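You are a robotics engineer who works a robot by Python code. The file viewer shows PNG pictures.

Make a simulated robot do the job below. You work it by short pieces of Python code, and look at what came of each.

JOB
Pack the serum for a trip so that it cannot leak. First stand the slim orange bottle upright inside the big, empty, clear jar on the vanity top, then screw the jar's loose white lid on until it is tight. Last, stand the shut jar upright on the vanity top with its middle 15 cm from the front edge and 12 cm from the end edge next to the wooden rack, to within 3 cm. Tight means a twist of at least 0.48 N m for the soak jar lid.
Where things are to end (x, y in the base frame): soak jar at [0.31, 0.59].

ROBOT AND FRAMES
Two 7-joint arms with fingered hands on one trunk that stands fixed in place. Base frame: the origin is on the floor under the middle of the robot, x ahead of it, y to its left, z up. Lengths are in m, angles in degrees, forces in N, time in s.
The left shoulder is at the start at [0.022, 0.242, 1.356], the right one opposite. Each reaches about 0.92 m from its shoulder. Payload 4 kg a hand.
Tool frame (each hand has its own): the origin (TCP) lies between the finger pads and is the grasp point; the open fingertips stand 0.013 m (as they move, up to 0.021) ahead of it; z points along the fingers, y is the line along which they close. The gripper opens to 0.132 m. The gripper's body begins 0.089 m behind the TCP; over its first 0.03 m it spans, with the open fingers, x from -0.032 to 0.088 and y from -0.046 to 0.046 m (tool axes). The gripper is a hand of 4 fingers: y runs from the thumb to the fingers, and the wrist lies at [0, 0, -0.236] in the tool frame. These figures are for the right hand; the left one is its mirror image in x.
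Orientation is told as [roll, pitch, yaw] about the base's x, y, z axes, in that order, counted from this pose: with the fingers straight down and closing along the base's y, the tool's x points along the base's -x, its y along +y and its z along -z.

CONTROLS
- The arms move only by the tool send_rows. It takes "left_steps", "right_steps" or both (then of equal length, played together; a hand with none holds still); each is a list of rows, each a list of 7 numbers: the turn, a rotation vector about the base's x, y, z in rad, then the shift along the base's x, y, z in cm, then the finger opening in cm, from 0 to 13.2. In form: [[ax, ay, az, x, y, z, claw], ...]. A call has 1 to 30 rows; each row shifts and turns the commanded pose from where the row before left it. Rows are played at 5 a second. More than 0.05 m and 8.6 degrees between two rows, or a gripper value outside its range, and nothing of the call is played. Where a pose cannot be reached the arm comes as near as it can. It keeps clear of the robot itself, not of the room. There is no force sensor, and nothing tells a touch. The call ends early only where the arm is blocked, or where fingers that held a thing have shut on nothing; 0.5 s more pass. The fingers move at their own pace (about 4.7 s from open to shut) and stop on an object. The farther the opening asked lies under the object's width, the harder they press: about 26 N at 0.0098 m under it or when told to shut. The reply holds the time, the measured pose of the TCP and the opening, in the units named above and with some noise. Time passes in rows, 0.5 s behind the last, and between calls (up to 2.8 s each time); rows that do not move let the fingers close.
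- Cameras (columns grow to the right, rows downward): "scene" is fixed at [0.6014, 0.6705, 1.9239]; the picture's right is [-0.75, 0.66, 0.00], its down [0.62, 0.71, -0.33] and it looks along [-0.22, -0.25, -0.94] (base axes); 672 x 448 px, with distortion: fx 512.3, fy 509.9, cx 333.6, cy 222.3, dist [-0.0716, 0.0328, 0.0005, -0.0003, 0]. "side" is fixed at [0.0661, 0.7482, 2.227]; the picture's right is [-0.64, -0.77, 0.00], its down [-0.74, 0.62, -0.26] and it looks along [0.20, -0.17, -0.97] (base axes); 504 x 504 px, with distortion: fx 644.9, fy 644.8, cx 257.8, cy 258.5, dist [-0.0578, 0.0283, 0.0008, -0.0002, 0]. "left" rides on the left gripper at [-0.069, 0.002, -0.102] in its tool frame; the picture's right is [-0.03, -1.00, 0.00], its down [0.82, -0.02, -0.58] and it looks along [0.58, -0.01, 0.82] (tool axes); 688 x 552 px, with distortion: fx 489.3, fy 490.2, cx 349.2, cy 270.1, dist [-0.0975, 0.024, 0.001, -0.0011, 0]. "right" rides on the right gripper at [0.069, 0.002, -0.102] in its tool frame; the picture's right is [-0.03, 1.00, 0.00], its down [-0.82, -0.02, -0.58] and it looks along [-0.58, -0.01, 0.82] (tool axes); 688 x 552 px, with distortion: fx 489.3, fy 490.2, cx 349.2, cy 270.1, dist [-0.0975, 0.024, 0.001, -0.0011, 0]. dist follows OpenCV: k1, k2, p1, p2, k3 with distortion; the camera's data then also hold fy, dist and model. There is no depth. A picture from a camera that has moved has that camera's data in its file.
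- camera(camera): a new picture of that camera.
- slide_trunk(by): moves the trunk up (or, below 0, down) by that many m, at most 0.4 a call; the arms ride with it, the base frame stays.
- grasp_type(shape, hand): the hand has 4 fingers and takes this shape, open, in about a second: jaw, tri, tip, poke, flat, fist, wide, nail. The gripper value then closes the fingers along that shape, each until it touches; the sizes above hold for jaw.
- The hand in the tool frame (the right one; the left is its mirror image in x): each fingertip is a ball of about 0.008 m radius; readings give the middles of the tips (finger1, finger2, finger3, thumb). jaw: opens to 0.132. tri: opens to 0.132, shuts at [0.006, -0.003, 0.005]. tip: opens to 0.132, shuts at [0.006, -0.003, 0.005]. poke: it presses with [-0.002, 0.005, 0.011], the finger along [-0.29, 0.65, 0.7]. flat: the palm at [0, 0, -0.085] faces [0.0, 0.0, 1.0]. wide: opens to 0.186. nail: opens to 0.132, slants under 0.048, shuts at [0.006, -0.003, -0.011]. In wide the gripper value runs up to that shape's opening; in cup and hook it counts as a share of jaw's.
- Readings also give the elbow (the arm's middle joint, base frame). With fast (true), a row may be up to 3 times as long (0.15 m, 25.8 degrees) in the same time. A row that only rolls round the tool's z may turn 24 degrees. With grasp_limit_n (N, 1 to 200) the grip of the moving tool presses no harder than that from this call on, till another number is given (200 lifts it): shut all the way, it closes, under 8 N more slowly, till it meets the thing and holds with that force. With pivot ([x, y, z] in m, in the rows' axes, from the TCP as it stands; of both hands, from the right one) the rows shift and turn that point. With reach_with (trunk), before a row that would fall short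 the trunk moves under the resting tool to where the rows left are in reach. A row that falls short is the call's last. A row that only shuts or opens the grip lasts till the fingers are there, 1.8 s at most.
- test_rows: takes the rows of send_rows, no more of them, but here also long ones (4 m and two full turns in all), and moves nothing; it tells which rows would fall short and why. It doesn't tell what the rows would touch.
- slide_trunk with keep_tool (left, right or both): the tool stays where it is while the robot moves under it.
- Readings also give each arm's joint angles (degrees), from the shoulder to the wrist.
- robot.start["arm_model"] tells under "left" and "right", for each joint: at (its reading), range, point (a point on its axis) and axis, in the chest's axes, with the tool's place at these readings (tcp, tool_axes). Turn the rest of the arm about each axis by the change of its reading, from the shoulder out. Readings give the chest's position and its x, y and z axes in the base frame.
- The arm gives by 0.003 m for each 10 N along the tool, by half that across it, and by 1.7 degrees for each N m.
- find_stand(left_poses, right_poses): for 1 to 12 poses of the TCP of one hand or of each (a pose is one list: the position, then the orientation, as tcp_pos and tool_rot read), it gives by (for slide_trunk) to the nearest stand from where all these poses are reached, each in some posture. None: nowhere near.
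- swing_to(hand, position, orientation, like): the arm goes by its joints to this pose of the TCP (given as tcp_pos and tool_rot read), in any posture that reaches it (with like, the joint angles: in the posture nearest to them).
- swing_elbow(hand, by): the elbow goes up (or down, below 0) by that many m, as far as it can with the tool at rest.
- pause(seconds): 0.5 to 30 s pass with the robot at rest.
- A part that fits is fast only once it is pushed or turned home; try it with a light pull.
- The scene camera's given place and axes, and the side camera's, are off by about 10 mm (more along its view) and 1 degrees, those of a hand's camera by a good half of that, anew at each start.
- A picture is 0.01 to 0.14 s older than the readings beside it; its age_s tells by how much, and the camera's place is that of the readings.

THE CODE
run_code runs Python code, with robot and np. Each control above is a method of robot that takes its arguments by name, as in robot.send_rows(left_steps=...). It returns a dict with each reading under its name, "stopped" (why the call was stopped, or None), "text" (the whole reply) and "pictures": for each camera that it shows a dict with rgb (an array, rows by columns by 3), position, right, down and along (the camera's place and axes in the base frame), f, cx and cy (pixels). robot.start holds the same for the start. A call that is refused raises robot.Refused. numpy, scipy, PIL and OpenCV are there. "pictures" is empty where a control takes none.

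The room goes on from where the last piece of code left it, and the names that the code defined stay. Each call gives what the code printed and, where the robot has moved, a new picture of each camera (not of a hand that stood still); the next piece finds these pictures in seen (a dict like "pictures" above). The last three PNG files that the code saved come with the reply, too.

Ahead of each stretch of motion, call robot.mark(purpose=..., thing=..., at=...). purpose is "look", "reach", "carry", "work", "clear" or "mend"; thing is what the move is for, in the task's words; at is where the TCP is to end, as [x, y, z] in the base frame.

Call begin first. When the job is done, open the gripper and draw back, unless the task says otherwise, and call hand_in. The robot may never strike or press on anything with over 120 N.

Request:
begin()

```text
The code runs in /workdir/runs/start0.
time: 0.0
left_tcp_pos: [0.3312, 0.4481, 1.2571]
left_tool_rot: [0.0, 0.0, 0.0]
left_finger_gap: 0.132
left_shape: jaw
left_fingertips: [[-0.0176, 0.0744, 0.0054], [0.0178, 0.0737, 0.0047], [0.0183, -0.0741, 0.005], [-0.0187, -0.0745, 0.0047]]
left_joint angles: [50.9, 84.8, -23.2, 119.8, -78.6, 115.3, -54.5]
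left_elbow: [0.0715, 0.5901, 1.3502]
right_tcp_pos: [0.5037, 0.0654, 1.226]
right_tool_rot: [0.1, 0.0, 0.0]
right_finger_gap: 0.1319
right_shape: jaw
right_fingertips: [[0.0185, 0.0741, 0.0048], [-0.0182, 0.0741, 0.0055], [-0.0175, -0.0735, 0.0048], [0.0176, -0.0745, 0.0052]]
right_joint angles: [85.3, -1.2, -63.1, 73.7, 76.4, -114.1, -19.3]
right_elbow: [0.3738, -0.2079, 1.3386]
trunk travel left (down, up): [-0.582, 0.174]
chest position: [0.004, 0.0, 1.3542]
chest axes: [[1.0, -0.0002, -0.0098], [0.0002, 1.0, -0.0001], [0.0098, 0.0001, 1.0]]
at 0 s; pictures: scene, right, left, side
```

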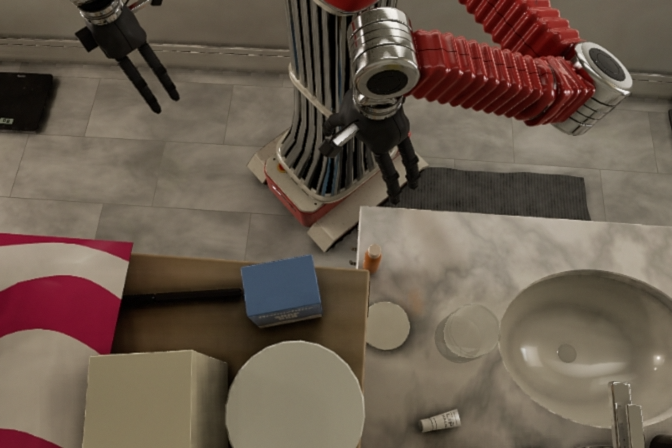

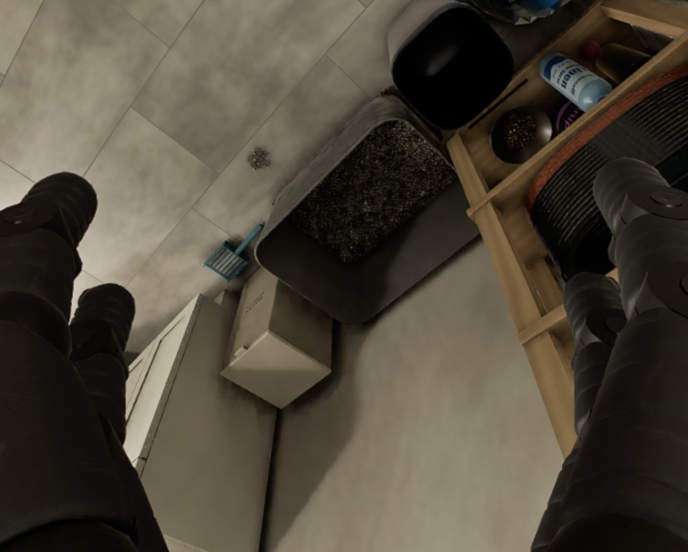

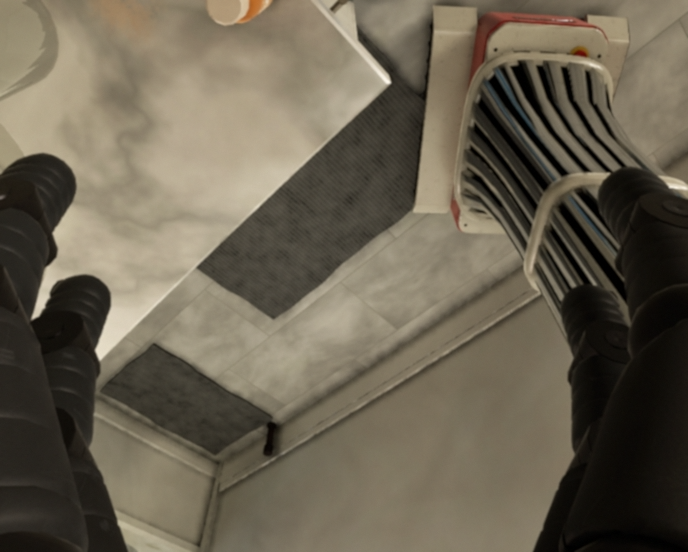

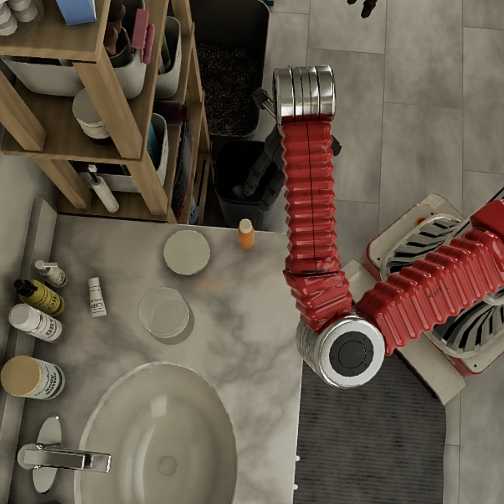

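```python
import cv2, json
from PIL import Image
S=robot.start
print(S.keys())
for k,p in S['pictures'].items():
    print(k,{a:(b if a!='rgb' else b.shape) for a,b in p.items()})
print(json.dumps(S['arm_model'],default=lambda o:o.tolist()))
def crop(p,box,sc,name):
    im=Image.fromarray(np.asarray(p['rgb']).astype(np.uint8)).crop(box)
    im=im.resize((int(im.width*sc),int(im.height*sc)),Image.BICUBIC); im.save(name); return im
P0=S['pictures']
crop(P0['scene'],(320,190,540,400),5,'a.png')
crop(P0['side'],(110,190,320,370),5,'b.png')
crop(P0['left'],(0,0,420,300),2.5,'c.png')
```

```text
dict_keys(['stopped', 'text', 'time', 'left_tcp_pos', 'left_tool_rot', 'left_finger_gap', 'left_shape', 'left_fingertips', 'left_joint angles', 'left_elbow', 'right_tcp_pos', 'right_tool_rot', 'right_finger_gap', 'right_shape', 'right_fingertips', 'right_joint angles', 'right_elbow', 'trunk travel left (down, up)', 'chest position', 'chest axes', 'pictures', 'arm_model'])
scene {'position': array([0.6014, 0.6705, 1.9239]), 'right': array([-0.7538,  0.6571,  0.    ]), 'down': array([ 0.6208,  0.7122, -0.3278]), 'along': array([-0.2154, -0.2471, -0.9447]), 'f': 512.3, 'cx': 333.6, 'cy': 222.3, 'fy': 509.9, 'dist': array([-0.0716,  0.0328,  0.0005, -0.0003,  0.    ]), 'model': 'radial', 'age_s': 0.02, 'rgb': (448, 672, 3)}
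right {'position': array([0.4355, 0.0684, 1.3286]), 'right': array([2.550e-02, 9.997e-01, 6.000e-04]), 'down': array([ 0.8167, -0.0212,  0.5767]), 'along': array([ 0.5766, -0.0142, -0.817 ]), 'f': 489.3, 'cx': 349.2, 'cy': 270.1, 'fy': 490.2, 'dist': array([-0.0975,  0.024 ,  0.001 , -0.0011,  0.    ]), 'model': 'radial', 'age_s': 0.048, 'rgb': (552, 688, 3)}
left {'position': array([0.4002, 0.4496, 1.3569]), 'right': array([ 2.470e-02, -9.997e-01, -1.000e-04]), 'down': array([-0.816 , -0.0202,  0.5777]), 'along': array([-0.5775, -0.0142, -0.8162]), 'f': 489.3, 'cx': 349.2, 'cy': 270.1, 'fy': 490.2, 'dist': array([-0.0975,  0.024 ,  0.001 , -0.0011,  0.    ]), 'model': 'radial', 'age_s': 0.025, 'rgb': (552, 688, 3)}
side {'position': array([0.0661, 0.7482, 2.227 ]), 'right': array([-0.6409, -0.7676,  0.    ]), 'down': array([-0.7417,  0.6192, -0.2578]), 'along': array([ 0.1979, -0.1652, -0.9662]), 'f': 644.9, 'cx': 257.8, 'cy': 258.5, 'fy': 644.8, 'dist': array([-0.0578,  0.0283,  0.0008, -0.0002,  0.    ]), 'model': 'radial', 'age_s': 0.045, 'rgb': (504, 504, 3)}
{"left": {"at": [50.95, 84.84, -23.15, 119.78, -78.63, 115.28, -54.49], "range": [[-66.0, 170.0], [-23.0, 147.0], [-147.0, 147.0], [2.0, 144.0], [-164.0, 164.0], [-115.0, 115.0], [-172.0, 172.0]], "point": [[0.019, 0.1703, 0.0015], [0.019, 0.2423, 0.0015], [0.0264, 0.3479, -0.0045], [0.071, 0.5934, -0.0041], [0.1628, 0.5646, 0.047], [0.3252, 0.448, 0.1433], [0.3258, 0.448, 0.0883]], "axis": [[0.0, -1.0, -0.0001], [0.6295, -0.0001, 0.777], [-0.0699, -0.9959, 0.0566], [0.4641, -0.0827, -0.8819], [-0.7317, 0.5254, -0.4343], [0.5809, 0.8139, 0.0059], [-0.01, -0.0001, 1.0]], "slides": [false, false, false, false, false, false, false], "tcp": [0.3276, 0.448, -0.093], "tool_axes": [[-1.0, 0.0001, -0.01], [0.0001, 1.0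, 0.0001], [0.01, 0.0001, -1.0]]}, "right": {"at": [85.26, -1.15, -63.09, 73.71, 76.39, -114.1, -19.3], "range": [[-66.0, 170.0], [-23.0, 147.0], [-147.0, 147.0], [2.0, 144.0], [-164.0, 164.0], [-115.0, 115.0], [-172.0, 172.0]], "point": [[0.019, -0.1705, 0.0015], [0.019, -0.2425, 0.0015], [0.1247, -0.2404, -0.0072], [0.3719, -0.2079, -0.0135], [0.4324, -0.125, 0.0231], [0.4985, 0.0661, 0.1144], [0.4991, 0.0661, 0.0594]], "axis": [[0.0, -1.0, -0.0001], [-0.082, 0.0001, -0.9966], [0.9964, 0.0201, -0.082], [0.0822, -0.4526, 0.8879], [0.298, 0.8613, 0.4114], [0.9436, -0.3308, 0.0091], [0.0097, 0.0001, -1.0]], "slides": [false, false, false, false, false, false, false], "tcp": [0.5008, 0.0662, -0.1219], "tool_axes": [[-1.0, 0.0003, -0.0097], [0.0003, 1.0, 0.0001], [0.0097, 0.0001, -1.0]]}}
at 0 s; pictures: a.png, b.png, c.png
```

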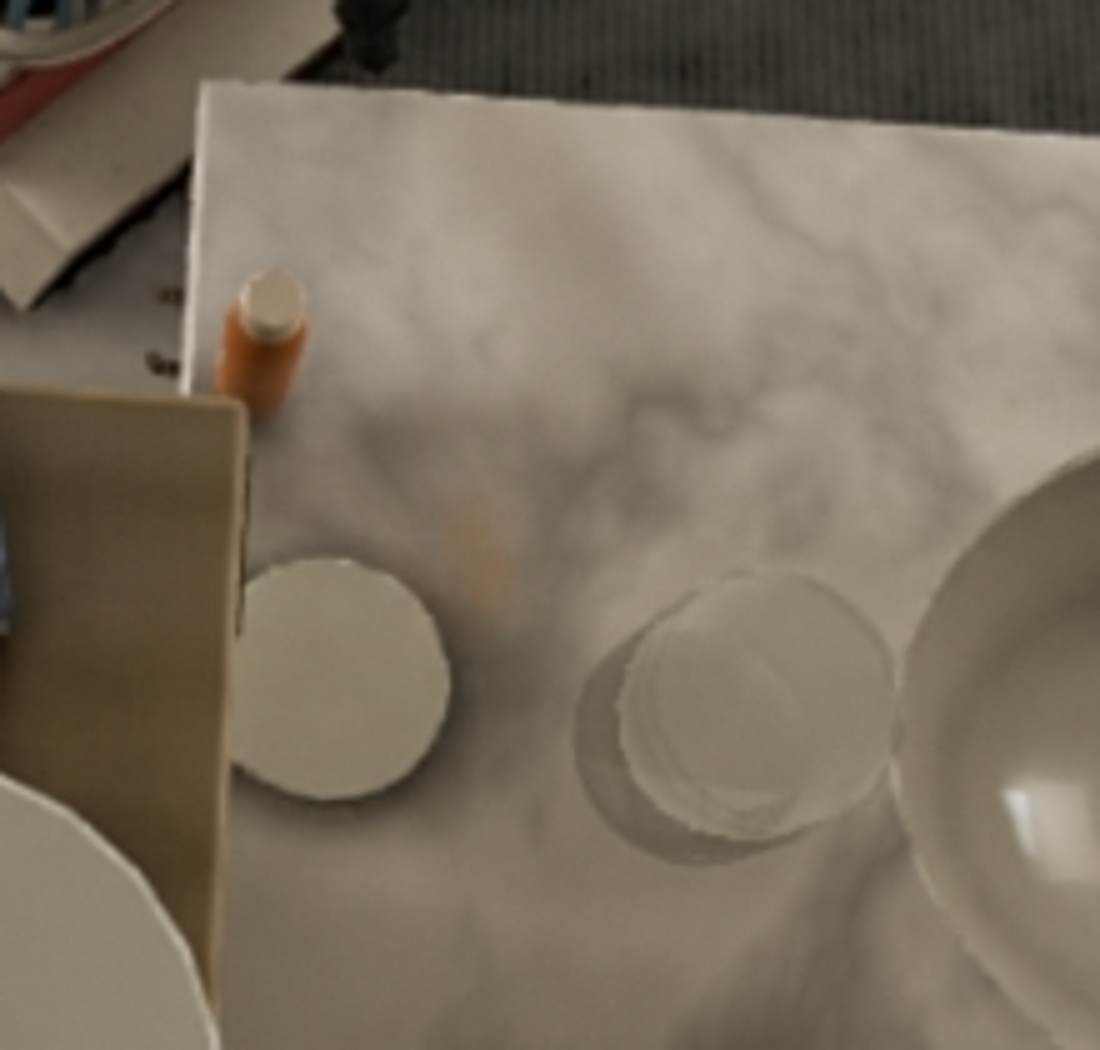

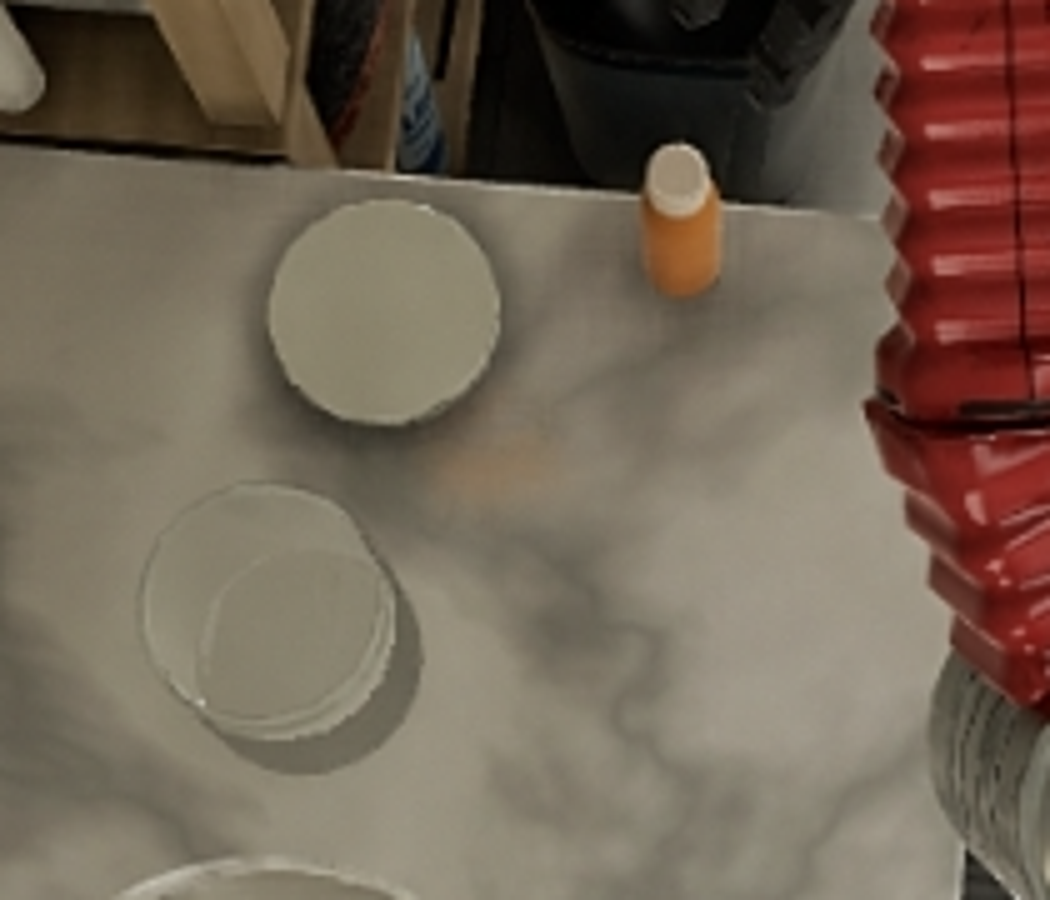

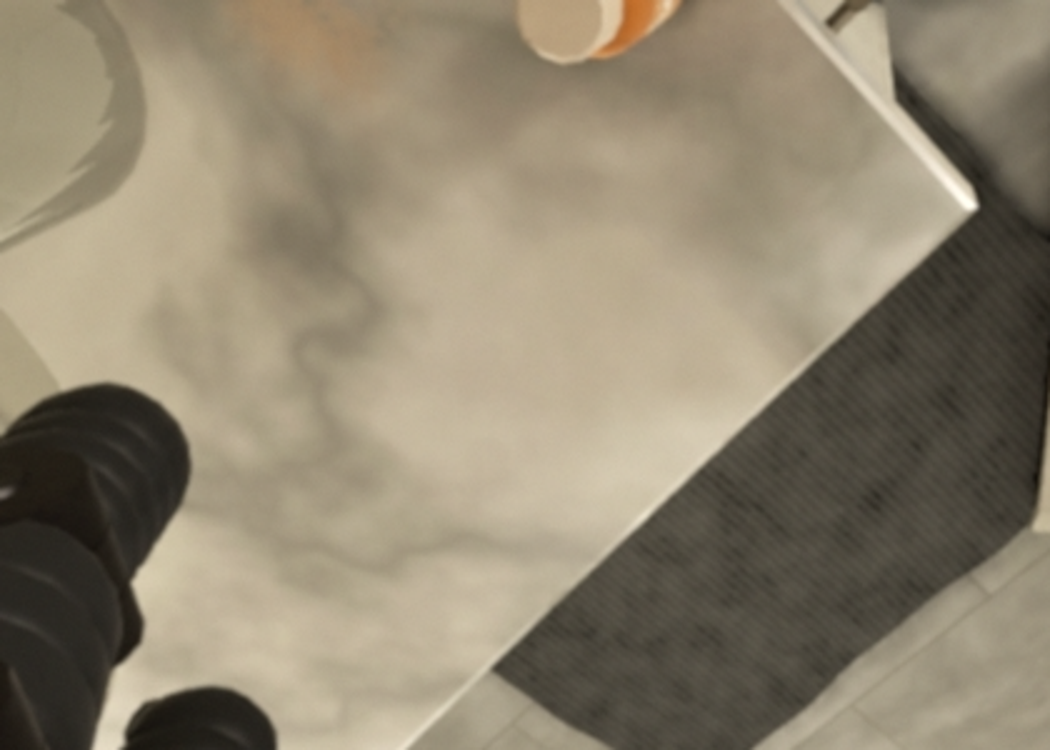

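```python
from scipy.spatial.transform import Rotation as Rot
from scipy.optimize import least_squares
def Kd(p): return np.array([[p['f'],0,p['cx']],[0,p['fy'],p['cy']],[0,0,1.]]),np.array(p['dist'],float)
def Rm(p): return np.stack([p['right'],p['down'],p['along']],1)
def ray(p,uv):
    K,d=Kd(p)
    n=cv2.undistortPoints(np.array(uv,float).reshape(1,1,2),K,d).ravel()
    v=Rm(p)@np.array([n[0],n[1],1]); return np.array(p['position']),v/np.linalg.norm(v)
def onz(p,uv,z):
    o,v=ray(p,uv); return o+v*(z-o[2])/v[2]
def proj(p,X):
    X=np.atleast_2d(X).astype(float); K,d=Kd(p)
    c=(X-p['position'])@Rm(p)
    uv,_=cv2.projectPoints(c.reshape(-1,1,3),np.zeros(3),np.zeros(3),K,d); return uv.reshape(-1,2)
def tri(obs):
    A=np.zeros((3,3));b=np.zeros(3);rs=[]
    for p,uv in obs:
        o,v=ray(p,uv);M=np.eye(3)-np.outer(v,v);A+=M;b+=M@o;rs.append((o,M))
    X=np.linalg.solve(A,b); return X.round(4),[round(float(np.linalg.norm(M@(X-o))),4) for o,M in rs]
def un(box,sc,uv): return (box[0]+(uv[0]+.5)/sc-.5,box[1]+(uv[1]+.5)/sc-.5)
A=lambda u,v:(P0['scene'],un((320,190),5,(u,v)))
B=lambda u,v:(P0['side'],un((110,190),5,(u,v)))
C=lambda u,v:(P0['left'],un((0,0),2.5,(u,v)))
print('corner',tri([A(202,82),C(977,207)]))
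print('bottle top',tri([A(274,298),B(678,172),C(560,15)]),tri([A(274,298),B(678,172)]))
print('lid',tri([A(330,678),B(384,311)]))
print('stain',tri([A(478,555),B(490,472),C(305,35)]),tri([A(478,555),B(490,472)]))
print('jar top',tri([A(760,703),B(268,604)]))
print('jar bottom',tri([A(700,740),B(308,660)]))
```

```text
corner (array([0.2848, 0.4046, 0.8661]), [0.0062, 0.0062])
bottle top (array([0.3735, 0.5229, 1.0434]), [0.0066, 0.004, 0.0085]) (array([0.378 , 0.5228, 1.0396]), [0.0032, 0.0032])
lid (array([0.4379, 0.6335, 0.9325]), [0.0017, 0.0017])
stain (array([0.3542, 0.6379, 0.9195]), [0.0046, 0.0048, 0.0089]) (array([0.3588, 0.6388, 0.9185]), [0.001, 0.001])
jar top (array([0.3478, 0.7445, 1.0294]), [0.0006, 0.0006])
jar bottom (array([0.3447, 0.7469, 0.9208]), [0.0004, 0.0004])
at 0 s; pictures: none, as the robot has not moved
```

```python
def avgpic(name,n=6):
    ps=[robot.camera(camera=name)['pictures'][name] for i in range(n)]
    p=dict(ps[-1]); p['rgb']=np.mean([np.asarray(q['rgb'],float) for q in ps],0)
    for k in ['position','right','down','along']: p[k]=np.mean([q[k] for q in ps],0)
    return p
r=robot.camera(camera='side'); print(r['text'])
Q0={k:avgpic(k,4) for k in ['scene','side','left','right']}
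r=robot.camera(camera='side'); print(r['text'])
crop(Q0['side'],(0,0,504,504),2.4,'a.png')
crop(Q0['scene'],(0,0,672,448),2,'b.png')
crop(Q0['right'],(344,0,688,480),2.5,'c.png')
```

```text
taken
taken
at 0 s; pictures: a.png, b.png, c.png
```

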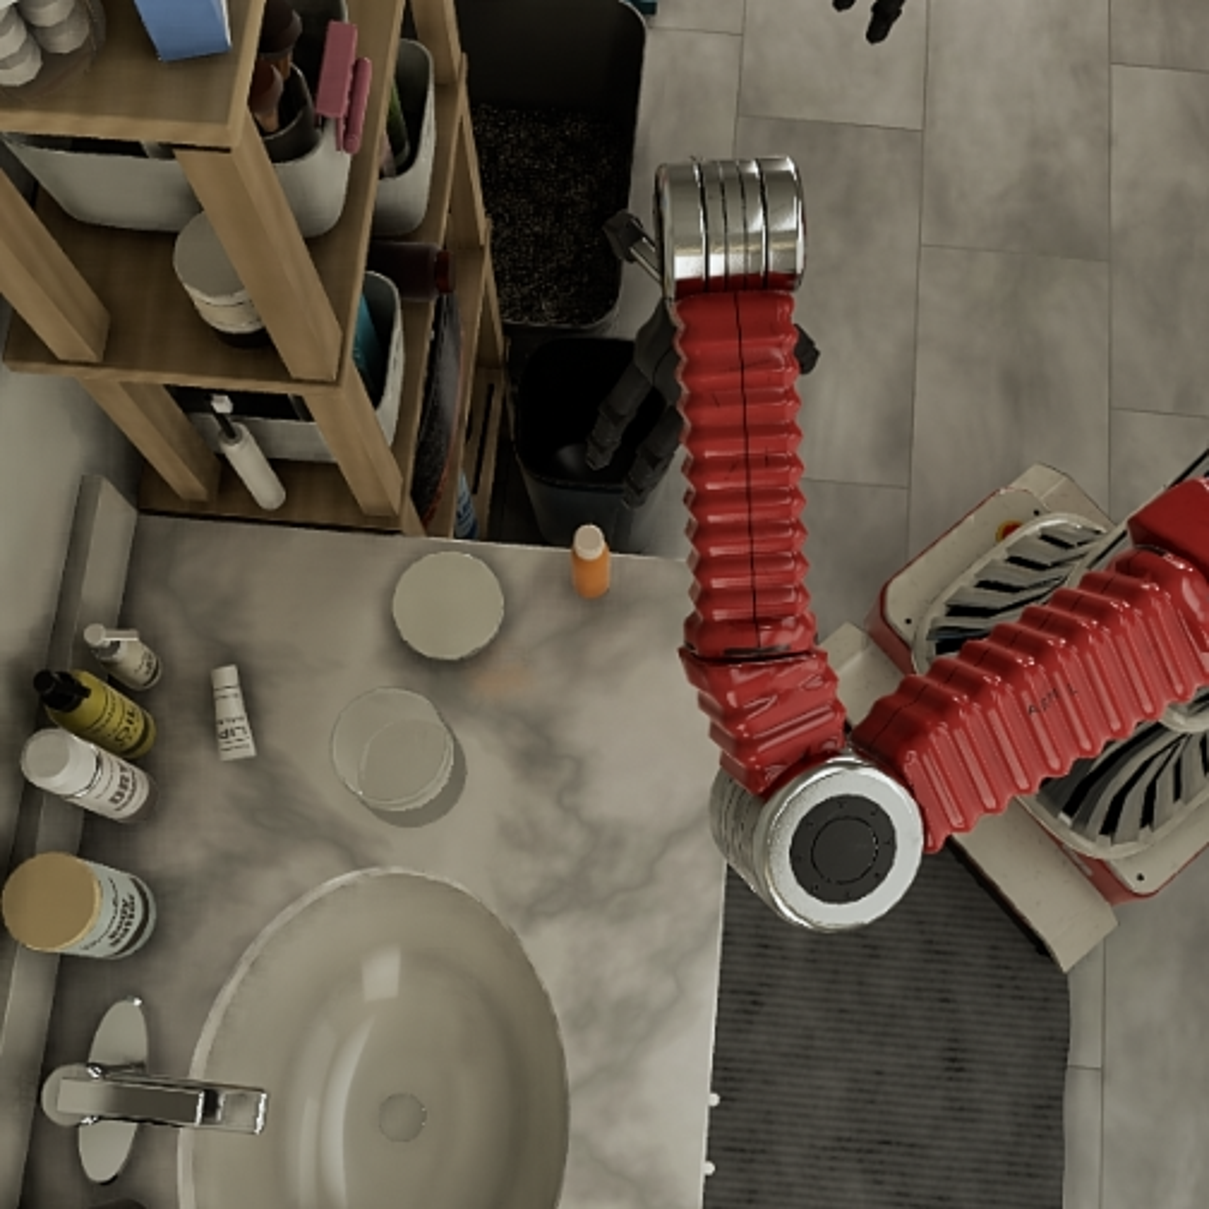

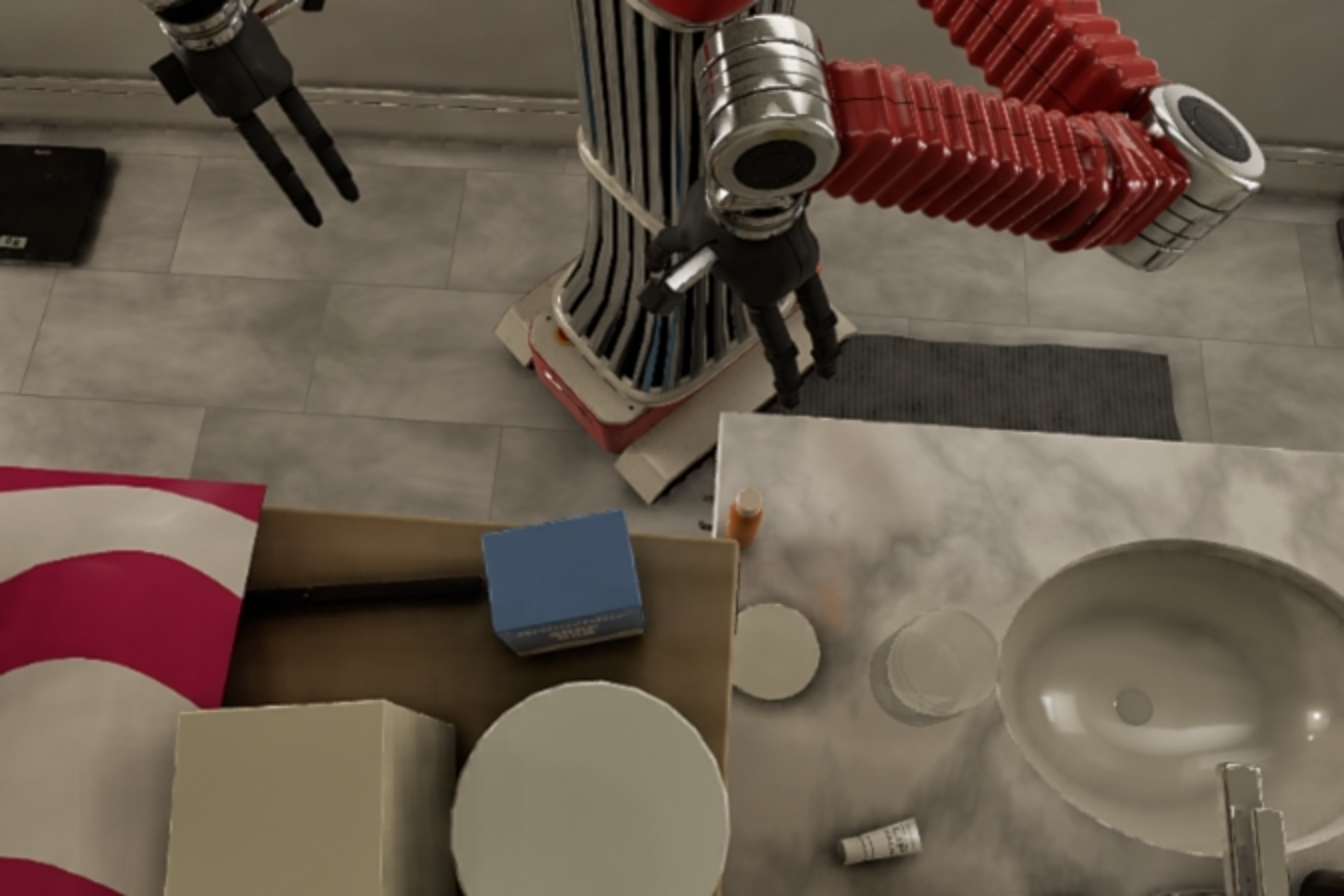

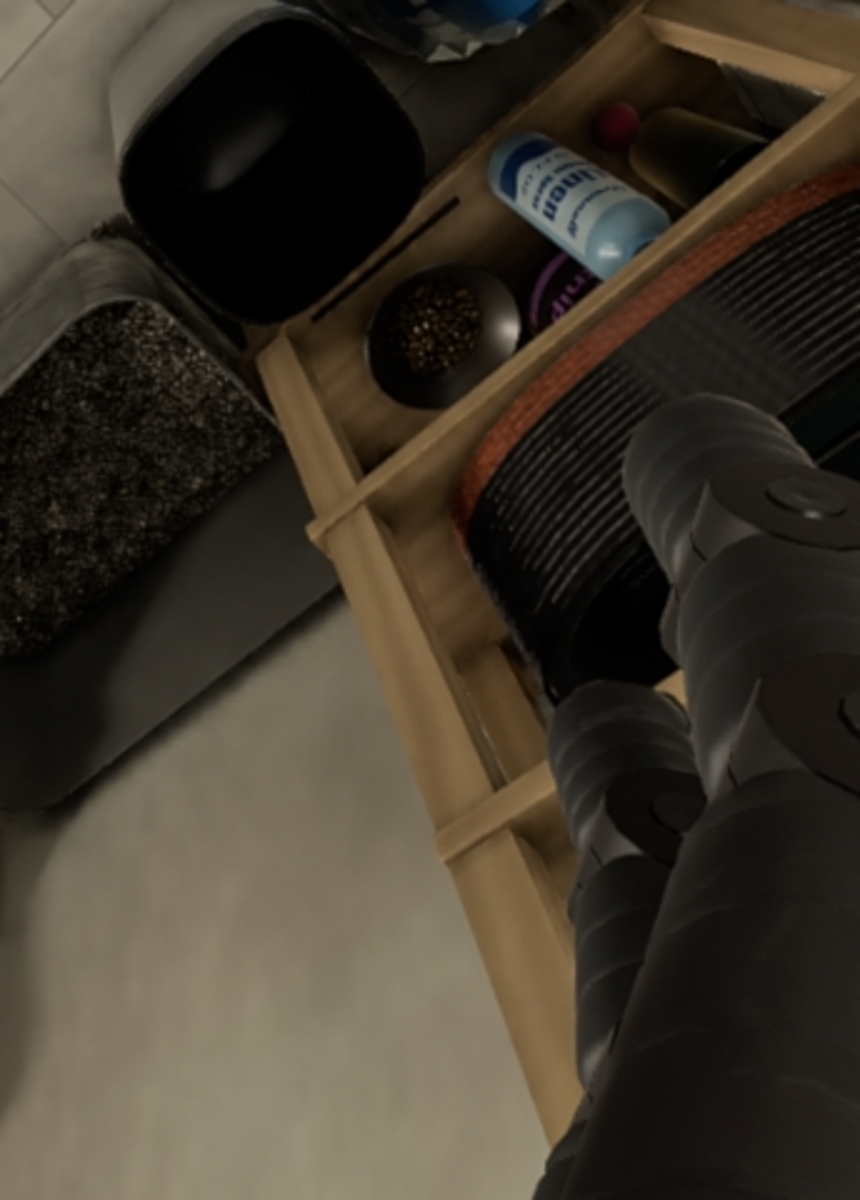

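```python
R0=np.diag([-1.,1,-1])
def Rtool(rpy): return Rot.from_euler('xyz',rpy,degrees=True).as_matrix()@R0
def rpy_of(R): return Rot.from_matrix(R@R0.T).as_euler('xyz',degrees=True)
def tips(r,h): return np.array(r[h+'_tcp_pos'])+np.array(r[h+'_fingertips'])@Rtool(r[h+'_tool_rot']).T
def view(p,box,sc,pts=None,gamma=1.0,lines=None,stretch=False,grid=0):
    a=np.asarray(p['rgb'],float)[box[1]:box[3],box[0]:box[2]]
    if stretch:
        lo,hi=np.percentile(a,[1,99.5]); a=np.clip((a-lo)/(hi-lo),0,1)*255
    a=255*(np.clip(a,0,255)/255)**gamma
    a=np.clip(cv2.resize(a,None,fx=sc,fy=sc,interpolation=cv2.INTER_CUBIC),0,255).astype(np.uint8).copy()
    f=lambda uv:(int(round((uv[0]-box[0]+.5)*sc-.5)),int(round((uv[1]-box[1]+.5)*sc-.5)))
    if pts is not None:
        for uv in proj(p,pts):
            if np.all(np.abs(uv)<5000): cv2.circle(a,f(uv),3,(0,255,0),-1)
    if lines is not None:
        for L in lines:
            for uv in proj(p,L):
                if np.all(np.abs(uv)<5000): cv2.circle(a,f(uv),1,(255,0,0),-1)
    return a
def save(a,n): Image.fromarray(a).save(n)
def hcat(L):
    h=max(a.shape[0] for a in L); return np.hstack([np.pad(a,((0,h-a.shape[0]),(0,0),(0,0))) for a in L])
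def vcat(L):
    h=max(a.shape[1] for a in L); return np.vstack([np.pad(a,((0,0),(0,h-a.shape[1]),(0,0))) for a in L])
T=np.vstack([tips(S,'left'),tips(S,'right')])
save(vcat([hcat([view(Q0['scene'],(370,160,430,220),8,T,.6),view(Q0['scene'],(135,70,195,130),8,T,.6)]),hcat([view(Q0['side'],(230,160,290,220),8,T,.5),view(Q0['side'],(330,0,390,60),8,T,.6)])]),'a.png')
save(view(Q0['left'],(0,0,688,552),2,T[:4],.7),'b.png')
save(view(Q0['right'],(0,0,688,552),2,T[4:],.6),'c.png')
sc2=lambda u,v:(Q0['scene'],un((0,0),2,(u,v))); sd2=lambda u,v:(Q0['side'],un((0,0),2.4,(u,v)))
print('rack top corner',tri([sc2(738,541),sd2(230,130)]))
print('drain',tri([sc2(1133,706),sd2(403,1117)]))
print('lip',tri([sc2(921,850),sd2(222,760)]),tri([sc2(915,818),sd2(256,756)]))
print('base corner',tri([sc2(856,332),sd2(1066,971)]))
```

```text
rack top corner (array([0.5222, 0.6194, 1.5535]), [0.0002, 0.0002])
drain (array([0.1358, 0.9508, 0.7319]), [0.0002, 0.0002])
lip (array([0.4575, 0.8633, 0.9185]), [0.0019, 0.0019]) (array([0.4415, 0.839 , 0.9189]), [0.0015, 0.0015])
base corner (array([-0.2631,  0.2406,  0.0741]), [0.0117, 0.0117])
at 0 s; pictures: a.png, b.png, c.png
```

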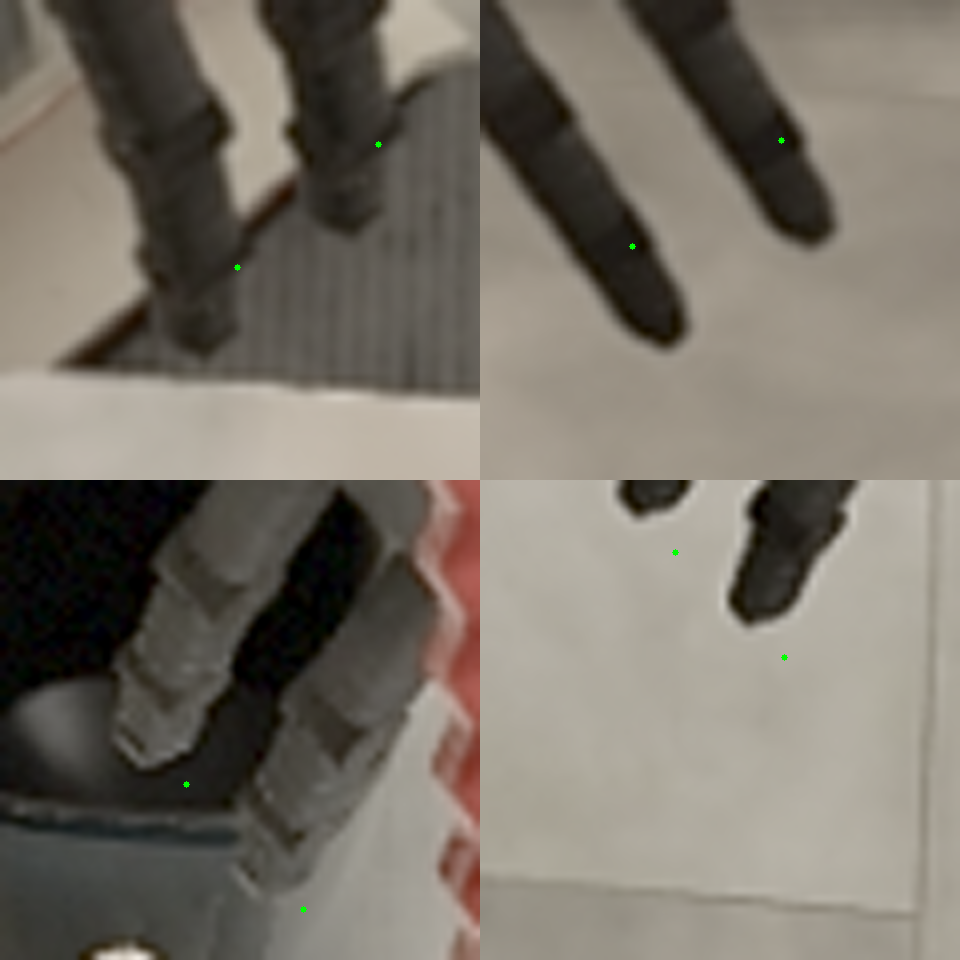

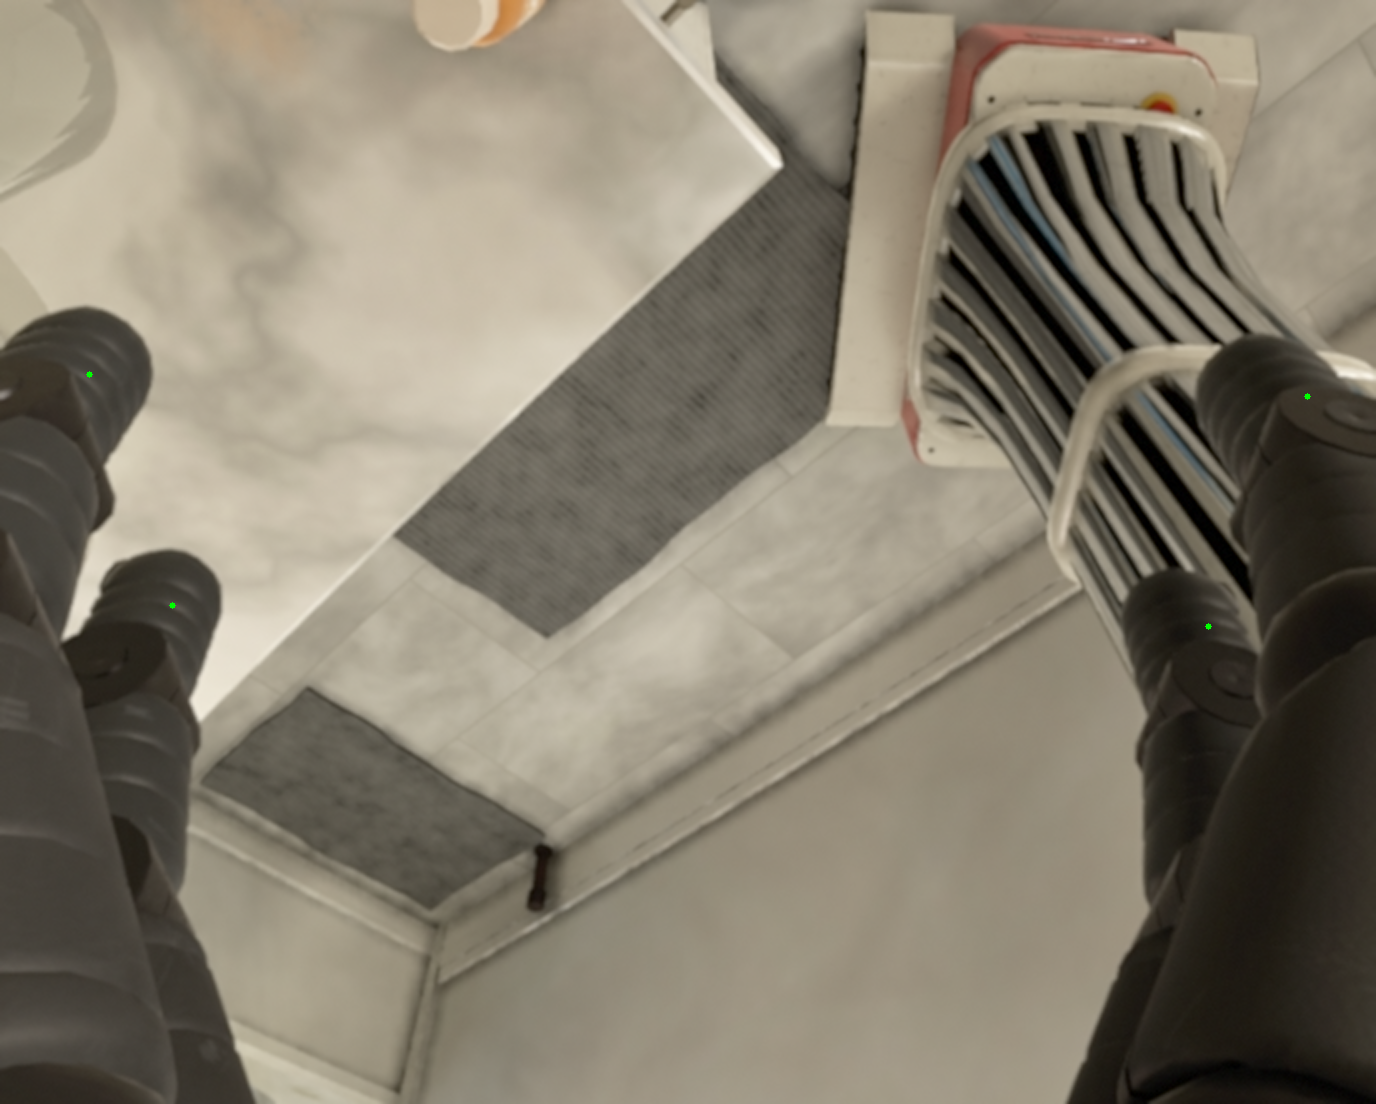

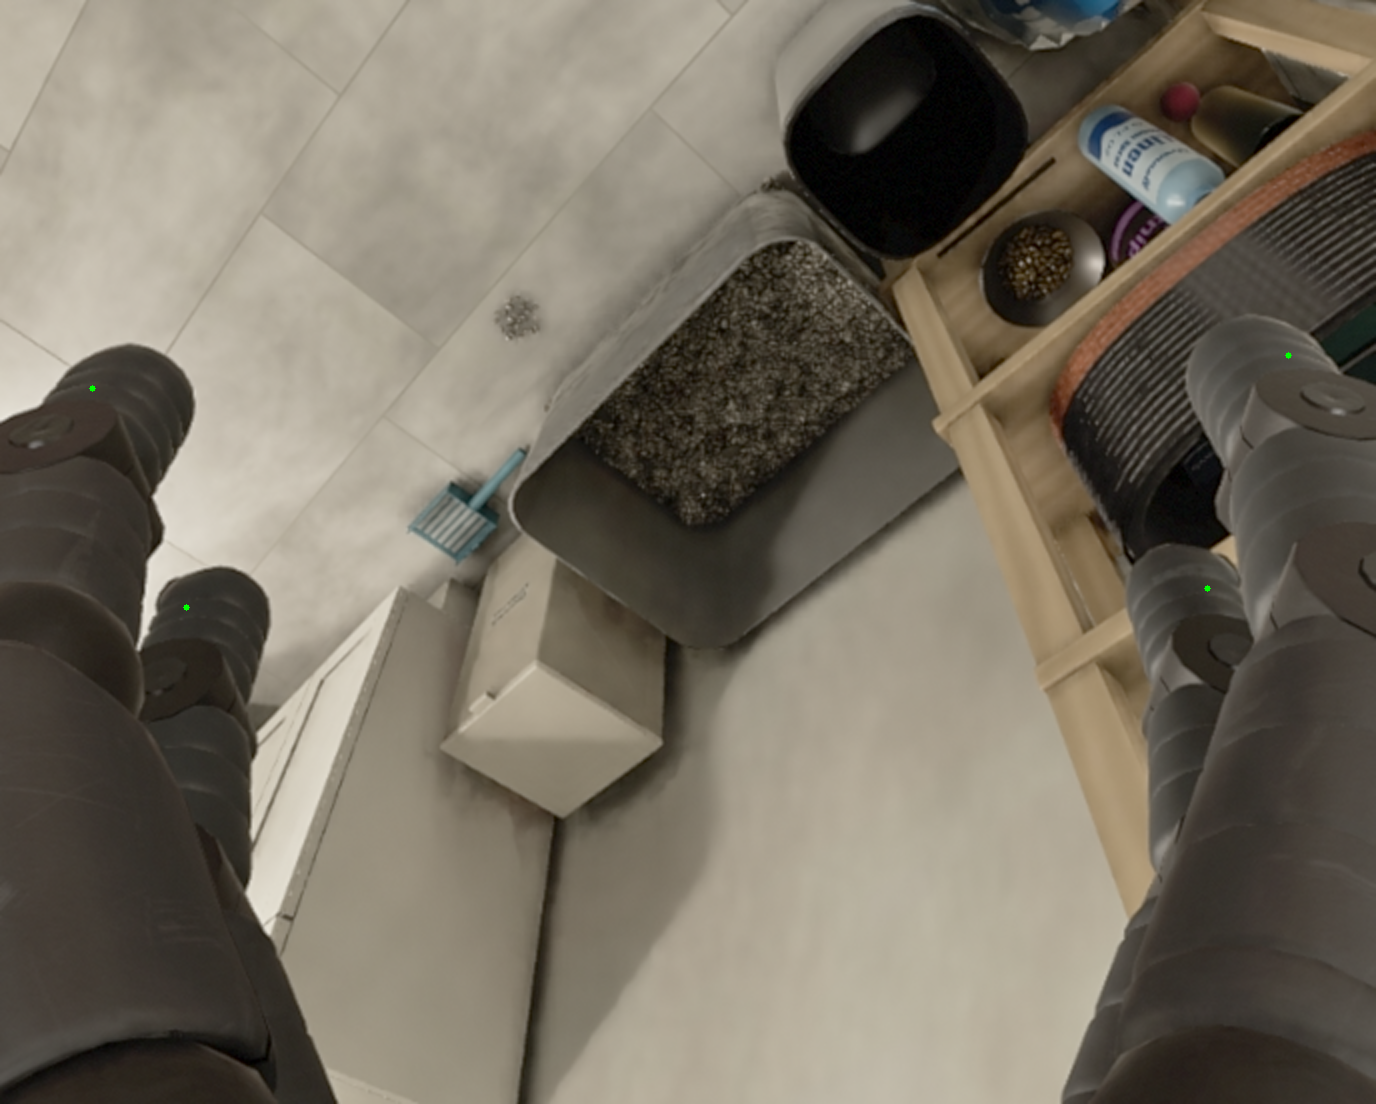

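```python
lf2=lambda u,v:(Q0['left'],un((0,0),2,(u,v))); rt2=lambda u,v:(Q0['right'],un((0,0),2,(u,v)))
for nm,f,L in [('sc',sc2,[(466,170),(448,287),(329,283),(305,411),(205,407),(500,427),(201,156),(170,273),(1025,236),(1027,326),(908,318),(1168,355),(1199,338),(55,265)]),
 ('sd',sd2,[(742,34),(738,116),(921,130),(920,245),(1108,261),(1112,65),(1108,408),(909,487),(1101,1068)]),
 ('rt',rt2,[(339,94),(262,214),(438,347),(652,108),(386,418),(729,14),(5,150)]),
 ('lf',lf2,[(684,566),(790,660),(540,671),(415,578),(549,637),(793,474),(1358,40)])]:
    for uv in L: print(nm,uv,onz(*f(*uv),0).round(3))
print(tri([lf2(991,99),sc2(631,407),sd2(908,621)]),tri([lf2(1199,112),sc2(547,316)]),tri([lf2(931,450),sd2(1140,877)]))
save(view(Q0['scene'],(60,60,380,260),4,stretch=True,gamma=.8),'a.png')
save(view(Q0['side'],(280,0,504,260),5,stretch=True),'b.png')
save(view(Q0['scene'],(420,100,672,260),5,stretch=True,gamma=.8),'c.png')
```

```text
sc (466, 170) [ 0.074 -0.614 -0.   ]
sc (448, 287) [ 0.279 -0.405 -0.   ]
sc (329, 283) [ 0.464 -0.582  0.   ]
sc (305, 411) [ 0.669 -0.372  0.   ]
sc (205, 407) [ 0.82  -0.516  0.   ]
sc (500, 427) [ 0.391 -0.083  0.   ]
sc (201, 156) [ 0.499 -1.045  0.   ]
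sc (170, 273) [ 0.71  -0.833  0.   ]
sc (1025, 236) [-0.738  0.313  0.   ]
sc (1027, 326) [-0.578  0.461  0.   ]
sc (908, 318) [-0.401  0.284  0.   ]
sc (1168, 355) [-0.756  0.702  0.   ]
sc (1199, 338) [-0.837  0.721  0.   ]
sc (55, 265) [ 0.892 -1.021  0.   ]
sd (742, 34) [ 1.172 -0.442  0.   ]
sd (738, 116) [ 1.057 -0.333  0.   ]
sd (921, 130) [ 0.846 -0.548  0.   ]
sd (920, 245) [ 0.693 -0.402  0.   ]
sd (1108, 261) [ 0.479 -0.617  0.   ]
sd (1112, 65) [ 0.733 -0.881  0.   ]
sd (1108, 408) [ 0.298 -0.437  0.   ]
sd (909, 487) [ 0.401 -0.108  0.   ]
sd (1101, 1068) [-0.403  0.265  0.   ]
rt (339, 94) [ 0.657 -0.4    0.   ]
rt (262, 214) [ 0.807 -0.542  0.   ]
rt (438, 347) [ 1.015 -0.329  0.   ]
rt (652, 108) [0.691 0.003 0.   ]
rt (386, 418) [ 1.129 -0.431  0.   ]
rt (729, 14) [0.582 0.103 0.   ]
rt (5, 150) [ 0.7   -0.879  0.   ]
lf (684, 566) [-0.614  0.45   0.   ]
lf (790, 660) [-0.827  0.25   0.   ]
lf (540, 671) [-0.867  0.718  0.   ]
lf (415, 578) [-0.652  0.923  0.   ]
lf (549, 637) [-0.782  0.695  0.   ]
lf (793, 474) [-0.424  0.277  0.   ]
lf (1358, 40) [ 0.266 -0.419  0.   ]
(array([0.2215, 0.1398, 0.2884]), [0.0094, 0.0119, 0.0105]) (array([ 0.1814, -0.1764,  0.093 ]), [0.0061, 0.0061]) (array([-0.2069,  0.1367,  0.2933]), [0.0057, 0.0057])
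at 0 s; pictures: a.png, b.png, c.png
```

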